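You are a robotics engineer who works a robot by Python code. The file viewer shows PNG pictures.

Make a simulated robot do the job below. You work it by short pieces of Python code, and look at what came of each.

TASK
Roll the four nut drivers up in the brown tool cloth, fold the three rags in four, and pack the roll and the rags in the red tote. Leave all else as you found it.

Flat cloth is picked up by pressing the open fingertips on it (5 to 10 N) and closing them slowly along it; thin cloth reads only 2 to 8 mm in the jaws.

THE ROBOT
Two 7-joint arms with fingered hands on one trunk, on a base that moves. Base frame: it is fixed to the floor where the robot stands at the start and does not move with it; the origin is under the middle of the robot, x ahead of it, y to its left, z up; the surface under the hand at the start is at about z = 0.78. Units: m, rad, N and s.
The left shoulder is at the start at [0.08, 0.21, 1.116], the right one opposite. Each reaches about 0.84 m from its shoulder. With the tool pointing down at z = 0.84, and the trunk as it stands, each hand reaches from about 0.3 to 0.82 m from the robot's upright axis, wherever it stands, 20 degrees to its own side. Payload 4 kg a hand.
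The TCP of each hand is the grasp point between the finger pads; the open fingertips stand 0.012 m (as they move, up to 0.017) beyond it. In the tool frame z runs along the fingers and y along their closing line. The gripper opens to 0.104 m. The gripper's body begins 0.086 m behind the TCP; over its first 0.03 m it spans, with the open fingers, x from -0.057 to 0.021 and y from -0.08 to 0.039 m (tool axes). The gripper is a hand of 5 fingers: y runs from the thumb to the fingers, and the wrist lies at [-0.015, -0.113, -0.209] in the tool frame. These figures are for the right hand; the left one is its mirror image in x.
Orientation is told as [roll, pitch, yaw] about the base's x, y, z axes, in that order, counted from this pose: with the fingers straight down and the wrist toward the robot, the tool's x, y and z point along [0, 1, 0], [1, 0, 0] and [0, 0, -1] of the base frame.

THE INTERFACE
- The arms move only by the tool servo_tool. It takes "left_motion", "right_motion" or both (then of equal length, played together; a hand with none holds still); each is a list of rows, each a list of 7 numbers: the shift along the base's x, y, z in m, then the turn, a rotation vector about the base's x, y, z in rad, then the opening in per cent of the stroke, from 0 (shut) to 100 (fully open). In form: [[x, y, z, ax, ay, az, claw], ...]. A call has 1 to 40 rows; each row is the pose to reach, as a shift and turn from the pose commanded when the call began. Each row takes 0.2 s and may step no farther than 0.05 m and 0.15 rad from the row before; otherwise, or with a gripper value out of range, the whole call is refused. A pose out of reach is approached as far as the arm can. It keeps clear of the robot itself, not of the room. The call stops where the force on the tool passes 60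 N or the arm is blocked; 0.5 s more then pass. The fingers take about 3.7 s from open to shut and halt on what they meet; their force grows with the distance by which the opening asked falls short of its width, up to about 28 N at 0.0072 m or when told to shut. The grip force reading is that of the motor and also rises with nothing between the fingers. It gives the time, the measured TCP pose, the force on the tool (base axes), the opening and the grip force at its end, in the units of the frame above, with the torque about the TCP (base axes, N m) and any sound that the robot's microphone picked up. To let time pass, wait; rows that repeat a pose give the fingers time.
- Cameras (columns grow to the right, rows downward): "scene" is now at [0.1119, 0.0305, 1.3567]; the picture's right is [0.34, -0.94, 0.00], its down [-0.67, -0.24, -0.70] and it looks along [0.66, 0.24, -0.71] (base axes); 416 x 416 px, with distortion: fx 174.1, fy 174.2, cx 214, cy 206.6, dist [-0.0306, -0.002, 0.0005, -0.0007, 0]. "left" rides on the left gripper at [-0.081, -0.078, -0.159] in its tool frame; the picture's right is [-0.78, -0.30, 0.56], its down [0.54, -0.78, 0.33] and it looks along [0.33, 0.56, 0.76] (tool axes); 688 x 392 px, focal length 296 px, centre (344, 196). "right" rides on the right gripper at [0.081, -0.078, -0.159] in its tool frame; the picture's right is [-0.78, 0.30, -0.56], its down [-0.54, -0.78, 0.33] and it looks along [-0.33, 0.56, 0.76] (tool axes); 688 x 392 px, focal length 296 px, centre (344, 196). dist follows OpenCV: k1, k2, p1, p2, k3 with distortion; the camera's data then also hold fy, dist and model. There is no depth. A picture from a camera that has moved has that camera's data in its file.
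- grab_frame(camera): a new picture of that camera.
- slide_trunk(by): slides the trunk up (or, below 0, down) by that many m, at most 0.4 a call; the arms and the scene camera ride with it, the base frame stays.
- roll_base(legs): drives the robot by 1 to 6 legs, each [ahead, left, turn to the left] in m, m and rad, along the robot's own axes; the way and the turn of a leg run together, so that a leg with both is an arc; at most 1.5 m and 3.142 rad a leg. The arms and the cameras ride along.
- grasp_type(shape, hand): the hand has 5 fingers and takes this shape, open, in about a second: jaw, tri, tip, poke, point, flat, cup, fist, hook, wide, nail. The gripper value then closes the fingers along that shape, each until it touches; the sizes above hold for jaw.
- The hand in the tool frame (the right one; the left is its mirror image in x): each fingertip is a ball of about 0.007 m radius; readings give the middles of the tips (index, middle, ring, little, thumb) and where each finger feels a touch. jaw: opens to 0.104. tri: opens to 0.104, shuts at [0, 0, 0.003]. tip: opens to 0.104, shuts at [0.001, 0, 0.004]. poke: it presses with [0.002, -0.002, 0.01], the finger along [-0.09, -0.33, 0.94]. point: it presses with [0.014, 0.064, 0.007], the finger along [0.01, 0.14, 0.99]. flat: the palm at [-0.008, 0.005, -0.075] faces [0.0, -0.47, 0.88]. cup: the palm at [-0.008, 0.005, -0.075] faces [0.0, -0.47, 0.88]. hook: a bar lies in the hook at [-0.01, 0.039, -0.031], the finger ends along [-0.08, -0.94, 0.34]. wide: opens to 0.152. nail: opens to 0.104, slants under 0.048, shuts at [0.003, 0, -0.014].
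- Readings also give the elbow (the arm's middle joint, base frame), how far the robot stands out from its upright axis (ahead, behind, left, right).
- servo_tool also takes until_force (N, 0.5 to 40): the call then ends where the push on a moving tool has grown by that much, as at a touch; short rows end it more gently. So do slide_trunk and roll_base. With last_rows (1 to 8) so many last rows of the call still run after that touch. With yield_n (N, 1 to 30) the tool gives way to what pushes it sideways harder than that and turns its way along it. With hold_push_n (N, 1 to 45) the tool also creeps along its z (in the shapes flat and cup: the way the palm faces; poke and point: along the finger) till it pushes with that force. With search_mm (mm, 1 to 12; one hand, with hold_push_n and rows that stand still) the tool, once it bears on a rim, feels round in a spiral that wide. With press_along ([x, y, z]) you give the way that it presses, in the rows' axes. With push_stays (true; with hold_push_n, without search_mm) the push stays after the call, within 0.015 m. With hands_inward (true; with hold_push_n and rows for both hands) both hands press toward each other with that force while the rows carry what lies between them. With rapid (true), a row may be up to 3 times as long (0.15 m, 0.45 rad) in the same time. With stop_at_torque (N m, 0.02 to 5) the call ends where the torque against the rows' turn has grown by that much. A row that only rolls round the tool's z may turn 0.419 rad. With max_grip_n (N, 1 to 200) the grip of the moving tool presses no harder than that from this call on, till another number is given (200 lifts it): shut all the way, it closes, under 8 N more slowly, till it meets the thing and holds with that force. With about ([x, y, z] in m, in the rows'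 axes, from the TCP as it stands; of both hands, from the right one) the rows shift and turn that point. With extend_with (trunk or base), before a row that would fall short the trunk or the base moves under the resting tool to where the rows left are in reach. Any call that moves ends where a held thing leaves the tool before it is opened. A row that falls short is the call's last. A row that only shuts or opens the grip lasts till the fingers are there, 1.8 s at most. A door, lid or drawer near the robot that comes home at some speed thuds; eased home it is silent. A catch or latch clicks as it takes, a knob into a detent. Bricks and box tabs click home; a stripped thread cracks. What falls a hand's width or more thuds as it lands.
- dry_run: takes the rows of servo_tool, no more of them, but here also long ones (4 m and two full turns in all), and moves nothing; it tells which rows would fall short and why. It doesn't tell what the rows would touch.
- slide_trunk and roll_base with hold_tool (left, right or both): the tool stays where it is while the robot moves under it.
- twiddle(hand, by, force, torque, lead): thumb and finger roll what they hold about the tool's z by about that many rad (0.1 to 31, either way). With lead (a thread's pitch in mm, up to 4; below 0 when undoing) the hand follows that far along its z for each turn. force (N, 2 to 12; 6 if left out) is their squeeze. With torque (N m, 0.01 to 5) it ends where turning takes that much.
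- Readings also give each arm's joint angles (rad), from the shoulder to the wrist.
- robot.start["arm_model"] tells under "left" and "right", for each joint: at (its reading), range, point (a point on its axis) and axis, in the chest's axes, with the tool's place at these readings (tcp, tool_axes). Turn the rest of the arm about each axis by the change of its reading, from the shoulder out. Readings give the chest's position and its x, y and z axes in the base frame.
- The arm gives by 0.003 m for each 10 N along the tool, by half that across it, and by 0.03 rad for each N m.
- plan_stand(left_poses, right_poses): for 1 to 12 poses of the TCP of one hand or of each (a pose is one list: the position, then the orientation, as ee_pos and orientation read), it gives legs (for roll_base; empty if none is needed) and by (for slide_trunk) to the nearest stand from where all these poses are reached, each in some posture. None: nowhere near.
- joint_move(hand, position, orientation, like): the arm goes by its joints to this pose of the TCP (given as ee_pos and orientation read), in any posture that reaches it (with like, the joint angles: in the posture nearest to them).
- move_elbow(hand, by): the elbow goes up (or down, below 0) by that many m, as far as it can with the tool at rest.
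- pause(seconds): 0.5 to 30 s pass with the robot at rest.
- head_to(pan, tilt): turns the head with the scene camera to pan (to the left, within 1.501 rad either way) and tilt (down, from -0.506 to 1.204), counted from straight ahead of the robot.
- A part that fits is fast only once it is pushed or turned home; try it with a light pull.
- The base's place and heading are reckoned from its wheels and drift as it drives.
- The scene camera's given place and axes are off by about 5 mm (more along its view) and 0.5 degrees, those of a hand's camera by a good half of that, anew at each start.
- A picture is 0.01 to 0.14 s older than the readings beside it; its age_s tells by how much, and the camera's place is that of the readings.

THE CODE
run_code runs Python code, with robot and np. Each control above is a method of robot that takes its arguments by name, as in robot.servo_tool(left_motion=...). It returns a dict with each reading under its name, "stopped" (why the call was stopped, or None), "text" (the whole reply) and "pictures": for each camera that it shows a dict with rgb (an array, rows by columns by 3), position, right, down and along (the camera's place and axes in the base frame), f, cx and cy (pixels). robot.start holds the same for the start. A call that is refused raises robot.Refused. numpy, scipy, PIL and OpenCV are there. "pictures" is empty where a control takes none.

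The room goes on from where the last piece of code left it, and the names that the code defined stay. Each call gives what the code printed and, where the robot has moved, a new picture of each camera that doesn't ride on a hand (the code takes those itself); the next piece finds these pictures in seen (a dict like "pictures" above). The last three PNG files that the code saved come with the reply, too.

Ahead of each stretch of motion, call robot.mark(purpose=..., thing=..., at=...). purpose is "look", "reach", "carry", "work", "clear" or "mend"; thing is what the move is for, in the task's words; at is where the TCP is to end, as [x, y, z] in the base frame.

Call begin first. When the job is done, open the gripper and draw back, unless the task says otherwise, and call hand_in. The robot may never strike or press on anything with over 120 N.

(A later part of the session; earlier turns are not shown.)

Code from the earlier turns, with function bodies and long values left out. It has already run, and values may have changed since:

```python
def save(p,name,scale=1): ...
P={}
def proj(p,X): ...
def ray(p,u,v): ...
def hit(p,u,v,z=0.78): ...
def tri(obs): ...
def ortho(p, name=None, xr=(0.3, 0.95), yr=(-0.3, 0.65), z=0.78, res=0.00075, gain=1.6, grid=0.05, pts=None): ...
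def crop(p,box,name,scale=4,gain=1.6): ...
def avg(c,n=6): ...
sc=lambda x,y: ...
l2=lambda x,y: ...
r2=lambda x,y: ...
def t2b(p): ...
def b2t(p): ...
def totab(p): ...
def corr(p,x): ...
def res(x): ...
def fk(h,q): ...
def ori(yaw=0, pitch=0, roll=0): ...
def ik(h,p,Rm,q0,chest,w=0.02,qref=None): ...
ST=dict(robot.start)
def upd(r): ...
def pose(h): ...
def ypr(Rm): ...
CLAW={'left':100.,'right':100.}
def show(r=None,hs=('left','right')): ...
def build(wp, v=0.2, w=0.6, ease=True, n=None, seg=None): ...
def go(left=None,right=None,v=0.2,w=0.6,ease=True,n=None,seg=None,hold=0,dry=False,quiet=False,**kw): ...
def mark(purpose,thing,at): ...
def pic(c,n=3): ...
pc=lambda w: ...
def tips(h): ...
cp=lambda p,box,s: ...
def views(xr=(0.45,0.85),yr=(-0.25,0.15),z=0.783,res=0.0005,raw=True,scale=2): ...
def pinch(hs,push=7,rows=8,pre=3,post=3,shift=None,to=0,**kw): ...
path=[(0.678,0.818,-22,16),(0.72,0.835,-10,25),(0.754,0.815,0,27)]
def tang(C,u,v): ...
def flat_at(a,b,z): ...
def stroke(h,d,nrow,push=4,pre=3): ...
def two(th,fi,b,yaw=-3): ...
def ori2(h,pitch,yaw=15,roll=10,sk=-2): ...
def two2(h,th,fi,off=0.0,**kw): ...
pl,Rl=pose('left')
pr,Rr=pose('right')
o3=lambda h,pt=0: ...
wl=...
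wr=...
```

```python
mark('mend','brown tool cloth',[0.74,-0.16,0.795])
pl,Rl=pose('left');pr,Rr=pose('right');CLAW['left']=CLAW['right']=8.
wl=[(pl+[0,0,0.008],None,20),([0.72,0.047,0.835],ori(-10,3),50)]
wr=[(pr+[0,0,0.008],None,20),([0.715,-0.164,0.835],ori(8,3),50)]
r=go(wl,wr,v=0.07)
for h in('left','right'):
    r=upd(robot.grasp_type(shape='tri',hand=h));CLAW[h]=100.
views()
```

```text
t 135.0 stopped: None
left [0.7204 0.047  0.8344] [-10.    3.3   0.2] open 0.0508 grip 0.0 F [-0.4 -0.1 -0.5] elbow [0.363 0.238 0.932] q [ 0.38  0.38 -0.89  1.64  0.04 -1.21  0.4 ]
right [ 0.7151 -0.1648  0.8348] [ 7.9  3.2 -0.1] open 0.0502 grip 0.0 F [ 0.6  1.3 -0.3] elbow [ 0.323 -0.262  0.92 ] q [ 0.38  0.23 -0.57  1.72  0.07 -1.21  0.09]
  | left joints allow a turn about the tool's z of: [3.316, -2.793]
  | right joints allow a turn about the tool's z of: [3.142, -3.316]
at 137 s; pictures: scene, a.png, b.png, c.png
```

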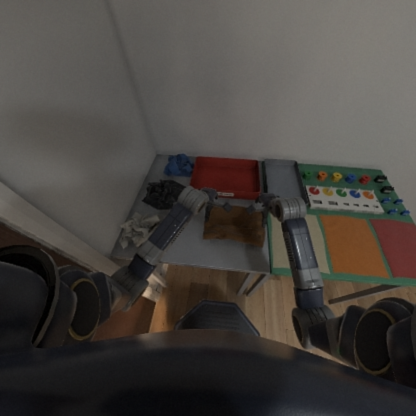

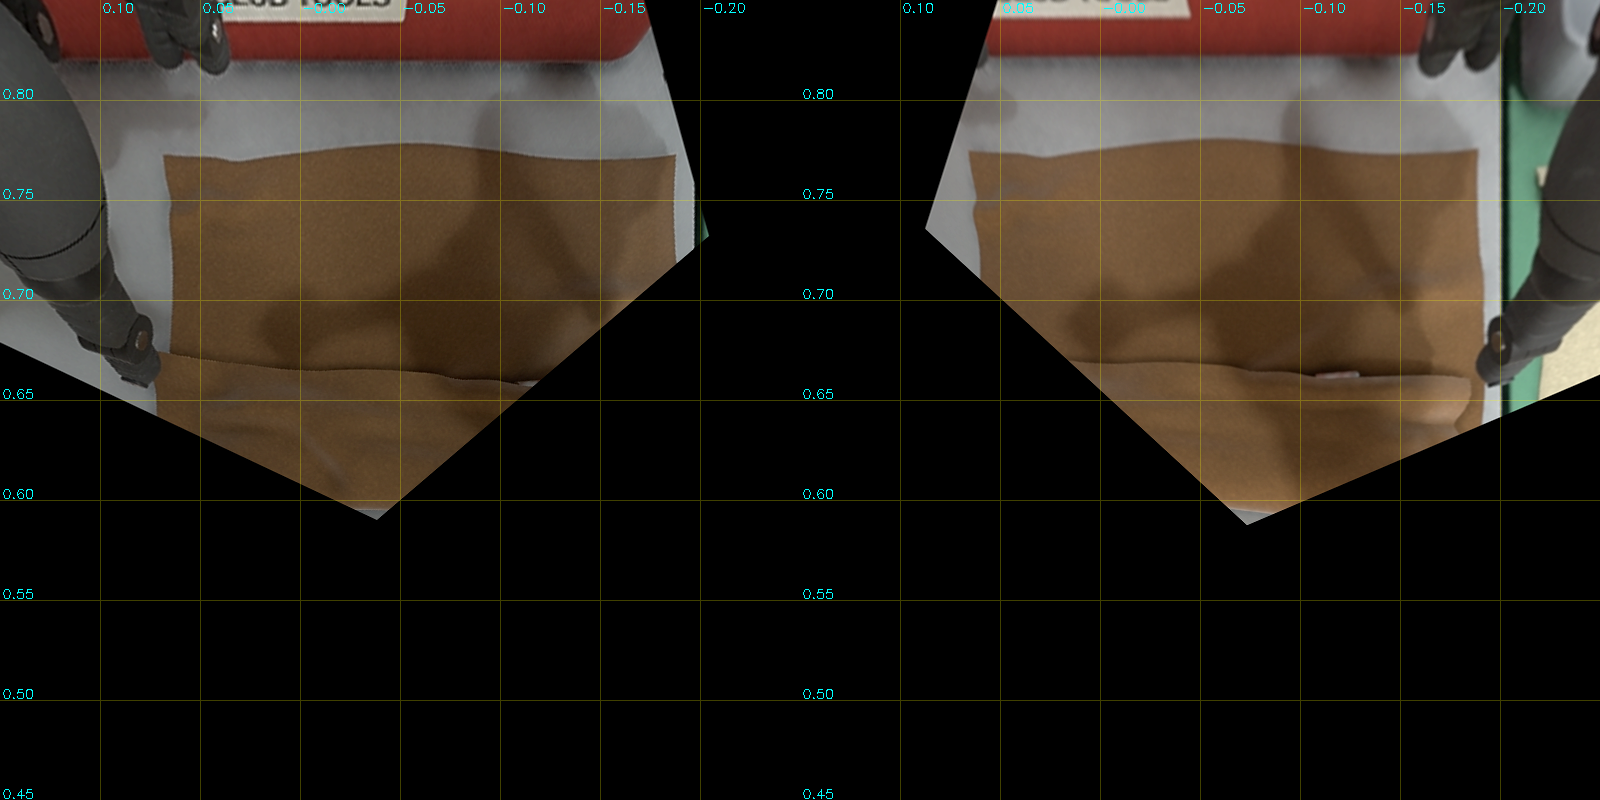

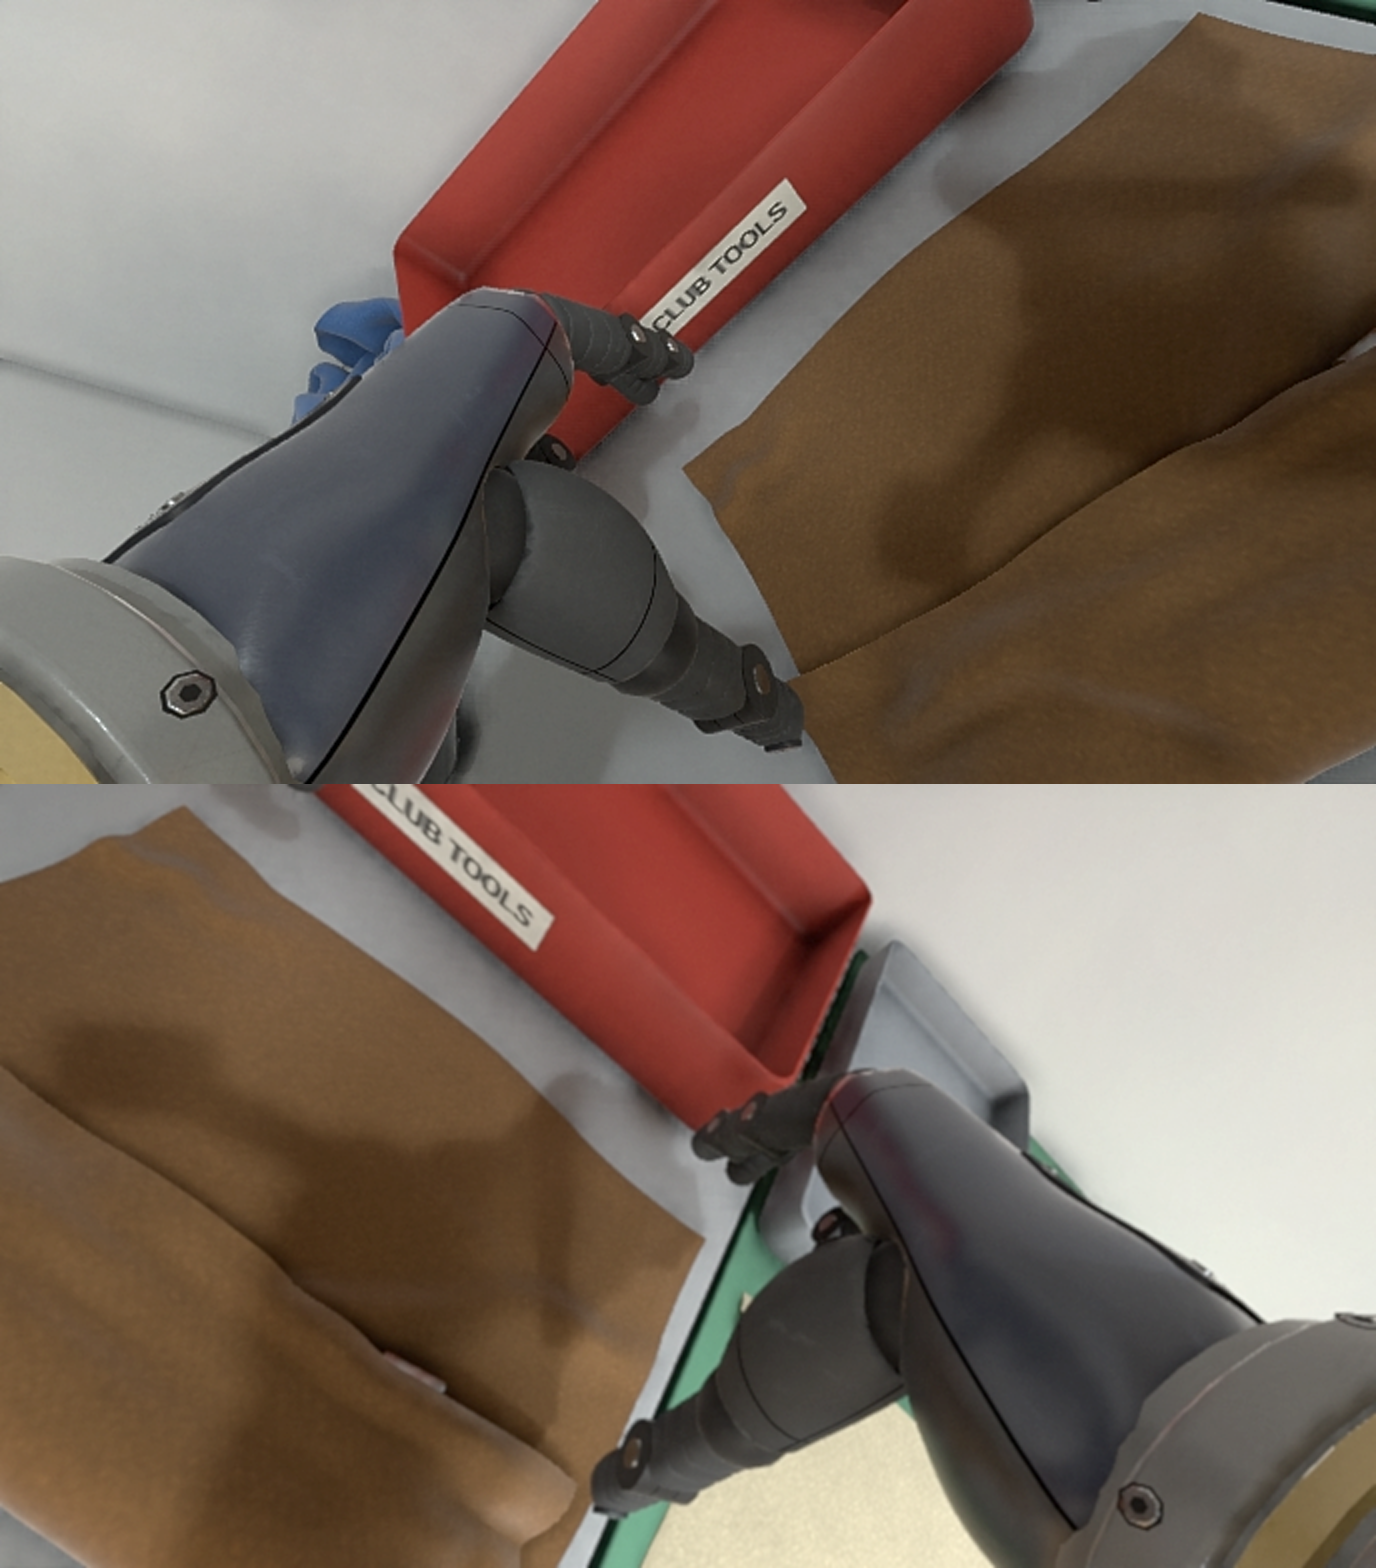

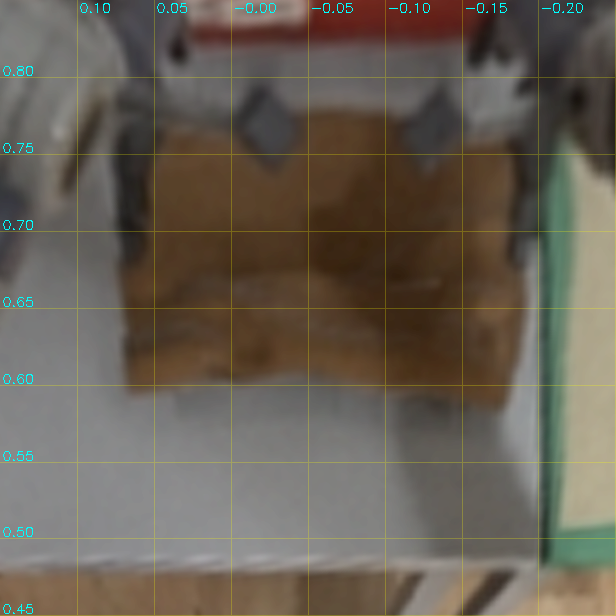

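```python
mark('reach','brown tool cloth',[0.744,-0.162,0.794])
wl=[([0.742,0.043,0.81],ori(-10,2),34),([0.744,0.043,0.7945],ori(-10,2),30)]
wr=[([0.742,-0.163,0.81],ori(8,2),34),([0.744,-0.163,0.7945],ori(8,2),30)]
r=go(wl,wr,v=np.array([0.08,0.03]),hold=1)
r=pinch(('left','right'),max_grip_n=25,pre=4)
print(ST['left_fingertips'],ST['right_fingertips'])
views()
```

```text
t 140.3 stopped: None
left [0.7434 0.0429 0.7943] [-9.9  2.1 -0.2] open 0.0333 grip 0.1 F [-0.3 -0.9  1.3] elbow [0.377 0.238 0.937] q [ 0.33  0.42 -0.87  1.45  0.06 -1.08  0.42]
right [ 0.7433 -0.1625  0.794 ] [7.9 1.9 0. ] open 0.0322 grip 0.0 F [1.1 1.2 1.7] elbow [ 0.342 -0.267  0.924] q [ 0.34  0.3  -0.57  1.51  0.09 -1.08  0.12]
  | left joints allow a turn about the tool's z of: [2.269, -2.269]
  | right joints allow a turn about the tool's z of: [2.618, -2.443]
t 145.6 stopped: None
left [0.7443 0.0427 0.7923] [-9.9  2.5 -0.3] open 0.0009 grip 24.8 F [-1.6  0.2  7.9] elbow [0.376 0.237 0.936] q [ 0.33  0.42 -0.87  1.44  0.06 -1.07  0.42]
right [ 0.7447 -0.1624  0.7898] [ 7.9  2.3 -0. ] open 0.0017 grip 25.2 F [0.8 2.9 5.2] elbow [ 0.342 -0.266  0.924] q [ 0.34  0.3  -0.57  1.49  0.09 -1.06  0.12]
  | left_mean force: [-0.82, -0.99, 6.48]
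  | left_touch: [[-0.0071, 0.0096, 0.0117], -, -, -, -]
  | right_mean force: [0.04, 1.79, 5.94]
  | left joints allow a turn about the tool's z of: [2.269, -2.269]
  | right joints allow a turn about the tool's z of: [2.618, -2.269]
[[-0.0101, 0.0084, 0.0038], [0.0056, 0.0073, 0.0028], [0.0256, -0.0043, -0.0648], [0.0365, -0.0054, -0.0713], [-0.003, -0.0029, 0.0016]] [[0.009, 0.0033, 0.0014], [-0.011, -0.0031, -0.0031], [-0.0252, -0.0048, -0.066], [-0.0369, -0.006, -0.0705], [-0.0001, 0.0109, -0.0047]]
at 146 s; pictures: scene, a.png, b.png, c.png
```

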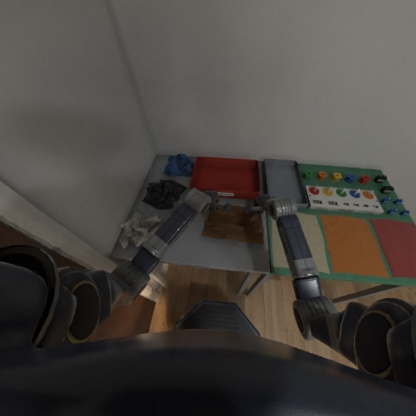

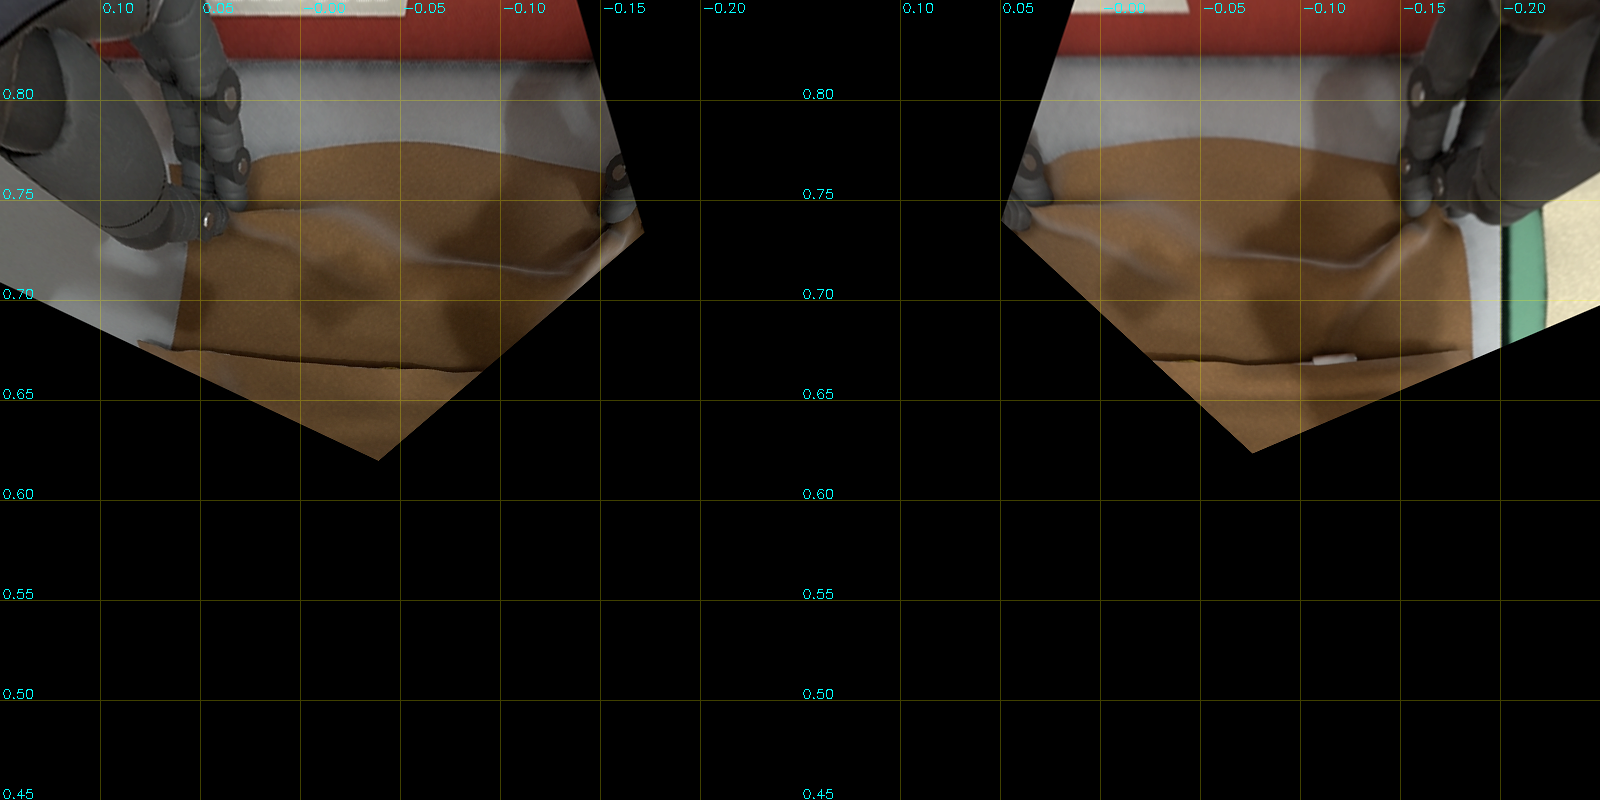

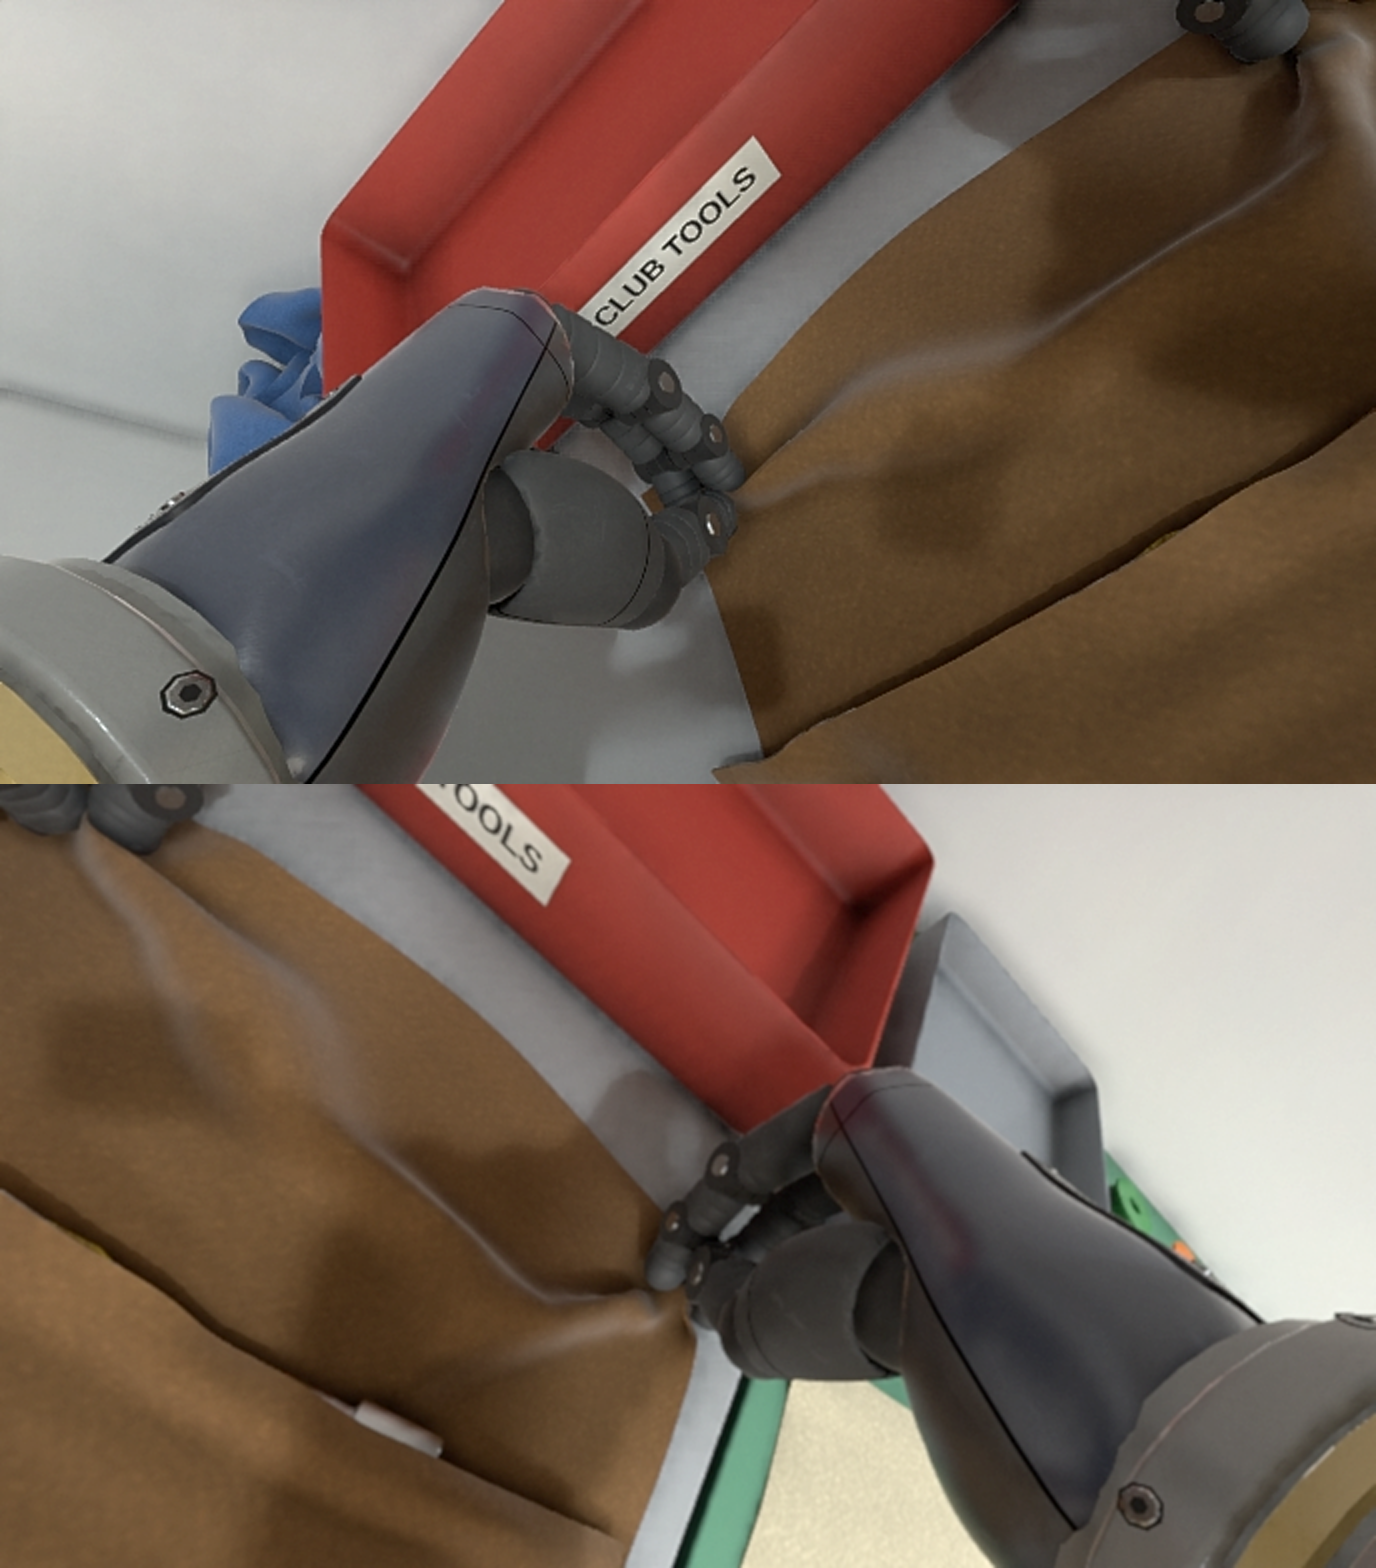

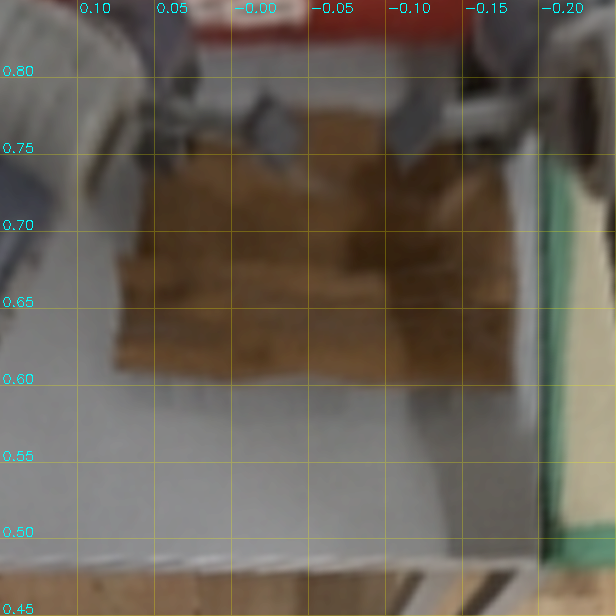

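```python
mark('work','brown tool cloth',[0.728,-0.162,0.825])
r=go([([0.742,0.043,0.803],None,0),([0.73,0.043,0.825],None,0)],[([0.742,-0.163,0.803],None,0),([0.73,-0.163,0.825],None,0)],v=0.04)
print(ST['left_fingertips'],ST['right_fingertips'])
views()
```

```text
t 146.7 stopped: stopped in row 4 (right hand): the held thing left the tool; the commanded pose is now the measured one
left [0.7385 0.0427 0.8068] [-9.9  2.1 -0.2] open 0.0012 grip 25.3 F [-2.  -0.1 -0.7] elbow [0.375 0.237 0.936] q [ 0.33  0.42 -0.87  1.49  0.06 -1.13  0.42]
right [ 0.7383 -0.1627  0.8073] [7.9 2.  0. ] open 0.0 grip 25.2 F [ 1.1  1.2 -1.1] elbow [ 0.341 -0.266  0.924] q [ 0.34  0.3  -0.56  1.56  0.09 -1.13  0.12]
  | left joints allow a turn about the tool's z of: [2.443, -2.443]
  | right joints allow a turn about the tool's z of: [2.793, -2.618]
  | stopped in row 4 (right hand): the held thing left the tool; the commanded pose is now the measured one
[[-0.0101, 0.0084, 0.0038], [0.0056, 0.0073, 0.0028], [0.0256, -0.0043, -0.0648], [0.0365, -0.0054, -0.0713], [-0.003, -0.0029, 0.0016]] [[0.0092, 0.0028, 0.0018], [-0.0103, -0.0053, -0.0037], [-0.0252, -0.0048, -0.066], [-0.0369, -0.006, -0.0705], [0.0014, 0.0101, -0.0039]]
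at 147 s; pictures: scene, a.png, b.png, c.png
```

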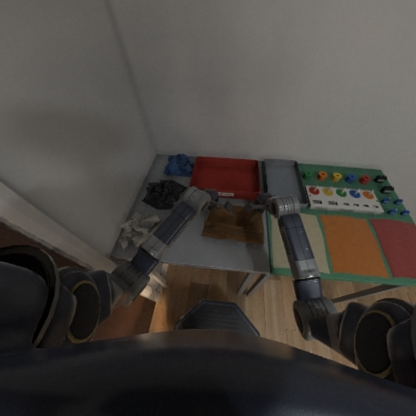

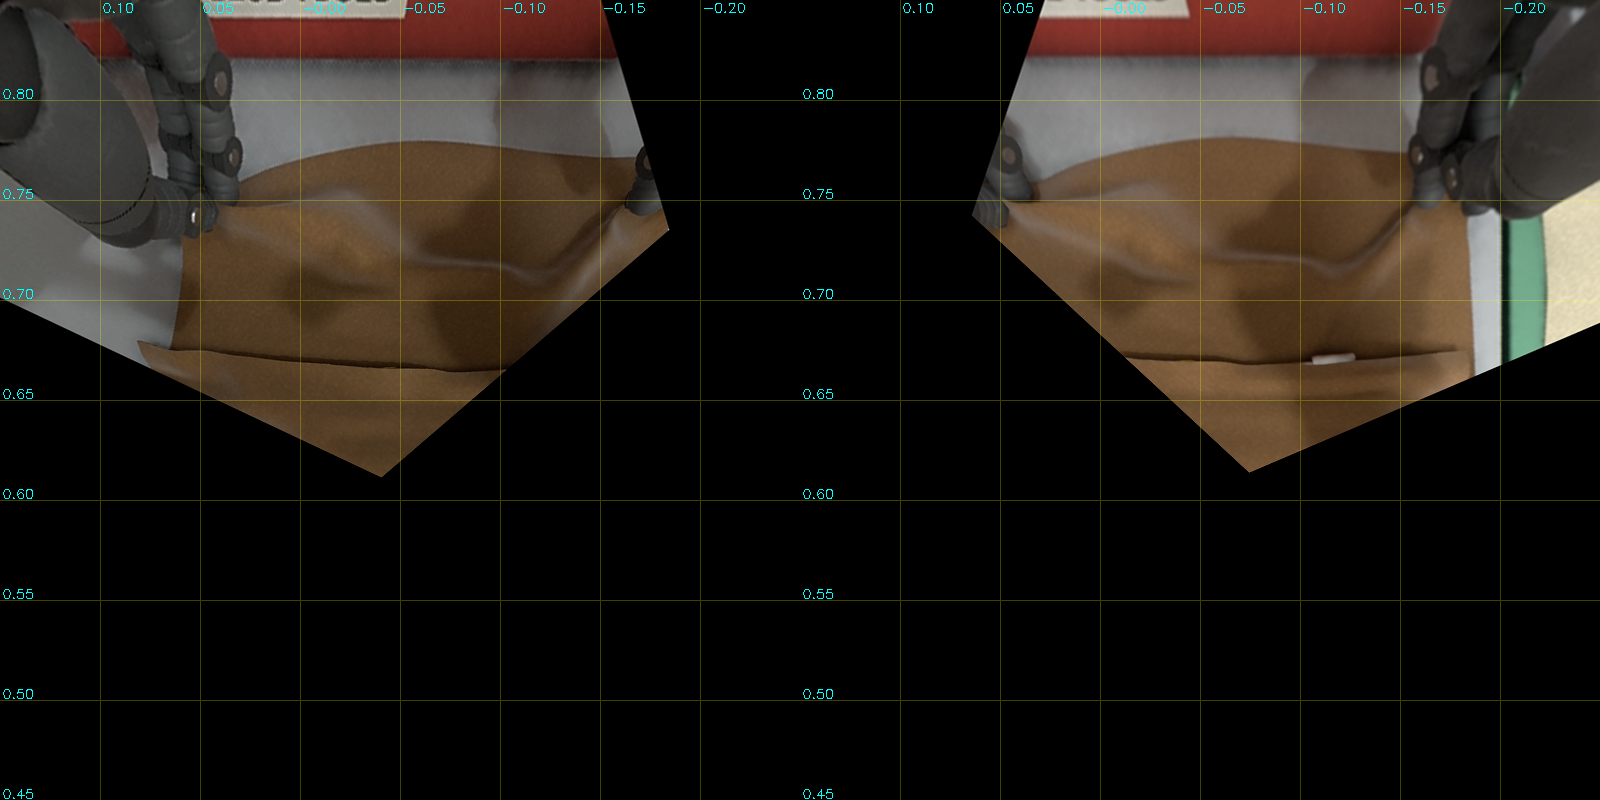

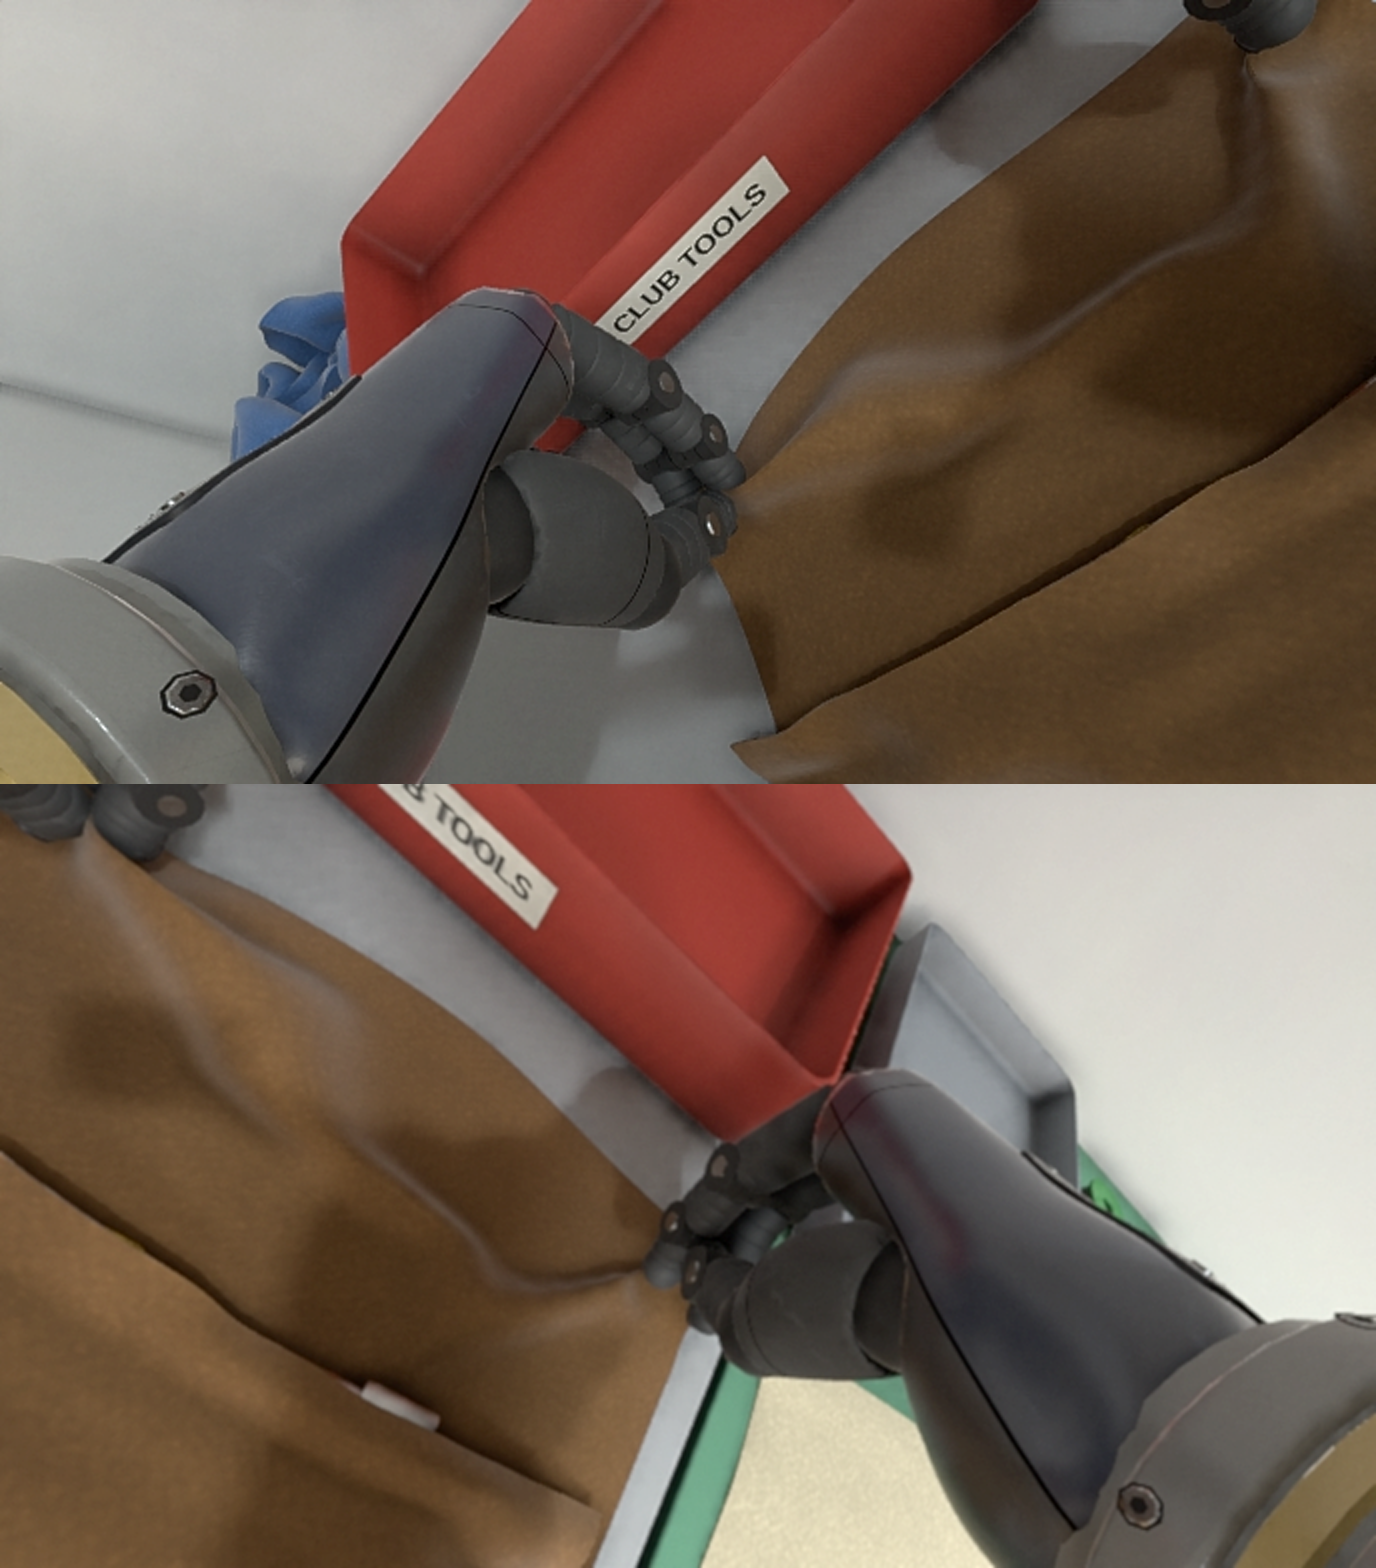

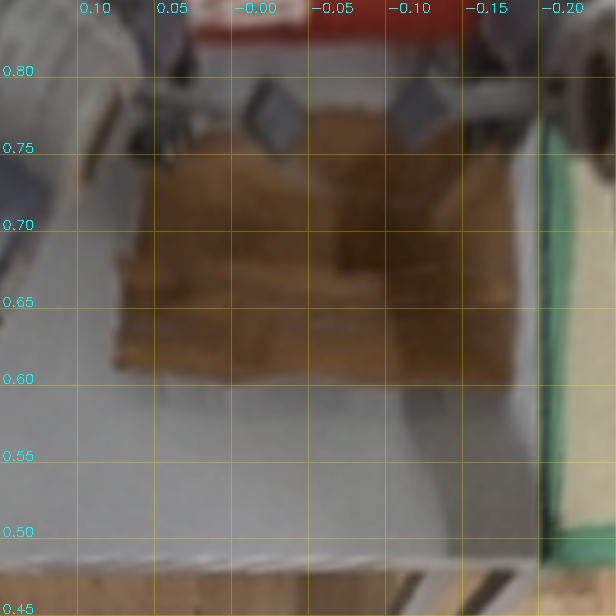

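```python
mark('mend','brown tool cloth',[0.74,-0.162,0.794])
r=go(right=[([0.739,-0.162,0.812],ori(8,0),36),([0.740,-0.161,0.7945],ori(8,0),36)],v=0.03,hold=1)
print(ST['right_fingertips'])
pic('right');crop(P['right'],(128,60,538,392),'d.png',3)
r=pinch(('right',),max_grip_n=16,pre=4,rows=12,push=8,shift={'right':[-0.004,0,0]})
print(ST['right_fingertips'])
pic('right');crop(P['right'],(128,60,538,392),'e.png',3)
```

```text
t 149.0 stopped: None
right [ 0.7399 -0.1613  0.7942] [ 7.9 -0.2  0.1] open 0.0389 grip 0.0 F [0.7 1.2 2.5] elbow [ 0.348 -0.268  0.925] q [ 0.32  0.32 -0.56  1.5   0.1  -1.13  0.12]
  | right joints allow a turn about the tool's z of: [2.443, -2.269]
[[0.0089, 0.0248, 0.0031], [-0.0087, 0.026, 0.0041], [-0.0249, -0.0076, -0.0551], [-0.0373, -0.0079, -0.0621], [0.0004, -0.0274, 0.0028]]
t 153.4 stopped: None
right [ 0.737  -0.1609  0.791 ] [7.9 0.3 0.1] open 0.0078 grip 16.0 F [1.9 1.5 8. ] elbow [ 0.342 -0.266  0.924] q [ 0.33  0.3  -0.56  1.51  0.09 -1.11  0.12]
  | left_mean force: [-1.43, -0.48, -0.75]
  | right_mean force: [1.42, 1.84, 8.06]
  | right joints allow a turn about the tool's z of: [2.618, -2.269]
[[0.0074, 0.0072, 0.0012], [-0.0091, 0.0093, 0.0033], [-0.0246, -0.0048, -0.0646], [-0.0368, -0.005, -0.0707], [0.001, -0.0003, -0.0012]]
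at 153 s; pictures: scene, d.png, e.png
```

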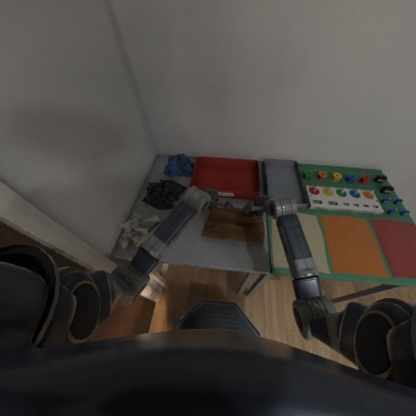

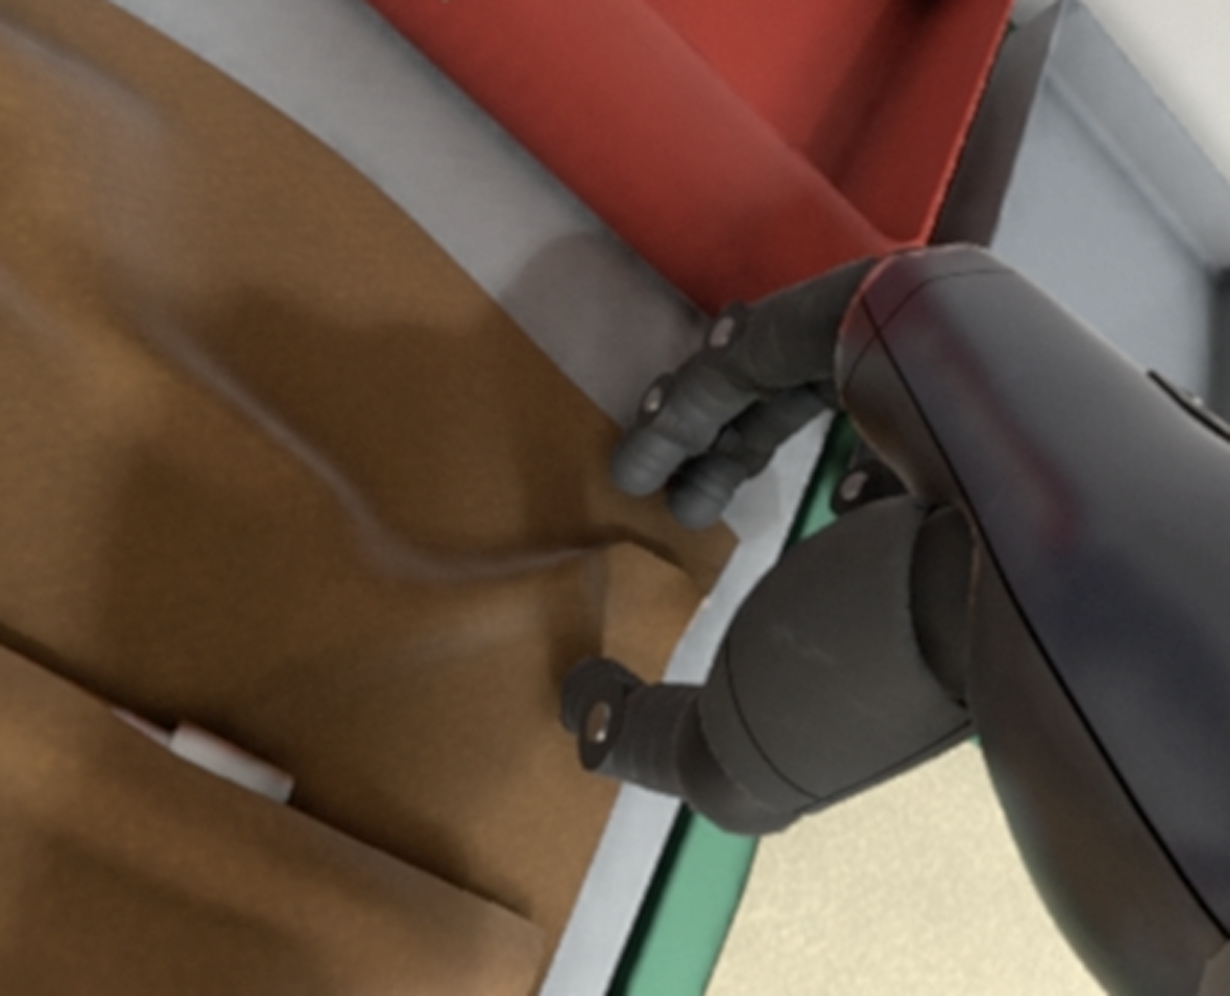

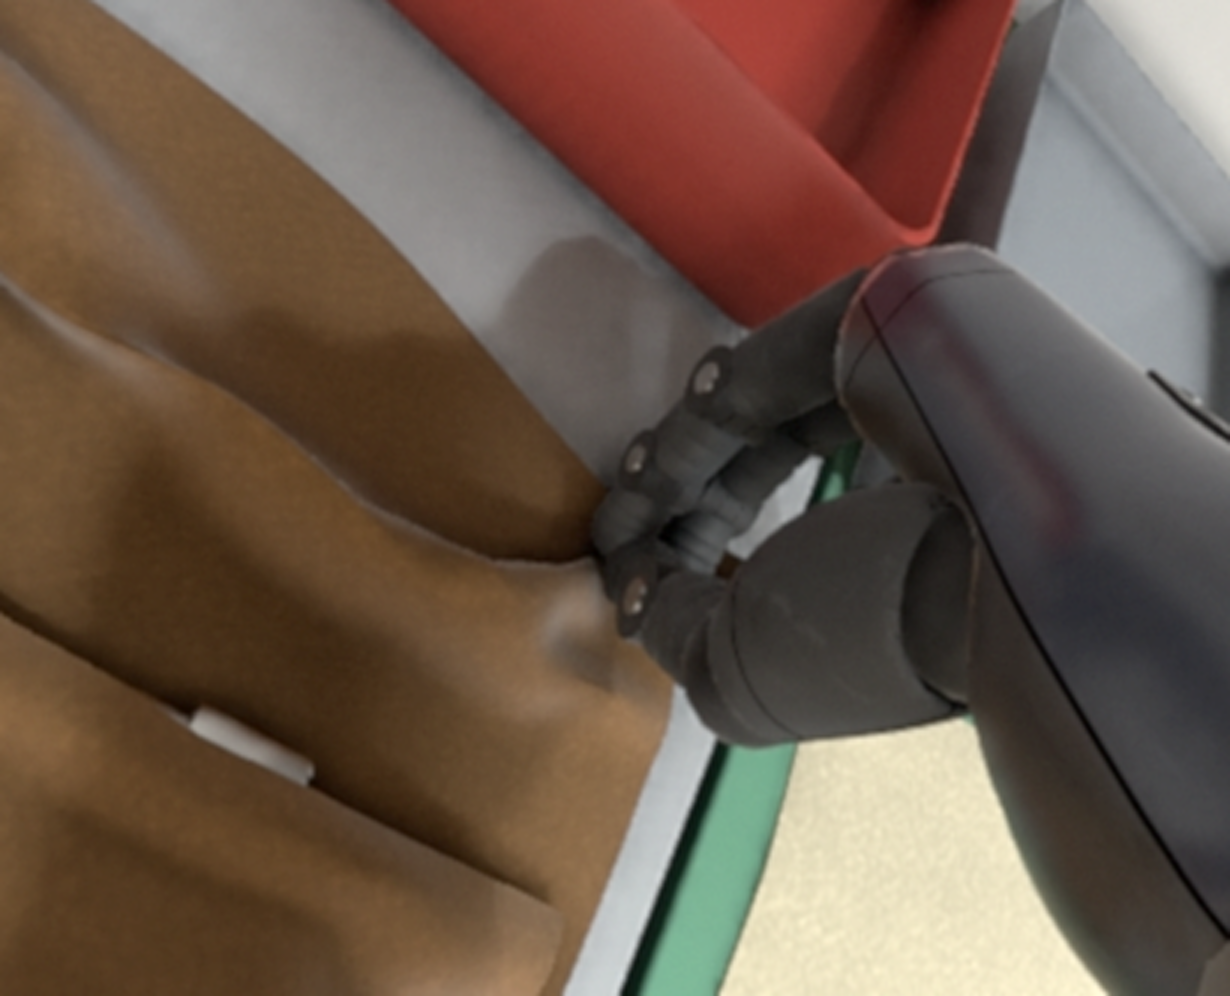

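```python
mark('work','brown tool cloth',[0.72,-0.162,0.83])
r=go([([0.737,0.043,0.81],None,0),([0.722,0.044,0.832],None,0)],[([0.735,-0.162,0.805],None,0),([0.722,-0.163,0.832],None,0)],v=0.04)
print(ST['left_fingertips'],ST['right_fingertips'])
views()
```

```text
t 155.3 stopped: None
left [0.7218 0.0445 0.8316] [-9.9  2.1 -0.2] open 0.0012 grip 24.9 F [-0.1  0.  -1.1] elbow [0.368 0.237 0.933] q [ 0.35  0.39 -0.86  1.61  0.05 -1.23  0.4 ]
right [ 0.7208 -0.1629  0.8277] [ 7.9 -0.2  0.1] open 0.007 grip 15.7 F [ 1.2  1.4 -0.9] elbow [ 0.34  -0.266  0.923] q [ 0.33  0.29 -0.55  1.65  0.09 -1.26  0.11]
  | left joints allow a turn about the tool's z of: [3.142, -2.793]
  | right joints allow a turn about the tool's z of: [2.967, -3.142]
[[-0.0101, 0.0084, 0.0038], [0.0056, 0.0073, 0.0028], [0.0256, -0.0043, -0.0648], [0.0365, -0.0054, -0.0713], [-0.003, -0.0029, 0.0016]] [[0.0085, 0.0079, 0.0029], [-0.0091, 0.0093, 0.0033], [-0.0246, -0.0048, -0.0646], [-0.0368, -0.005, -0.0707], [0.001, -0.0003, -0.0012]]
at 155 s; pictures: scene, a.png, b.png, c.png
```

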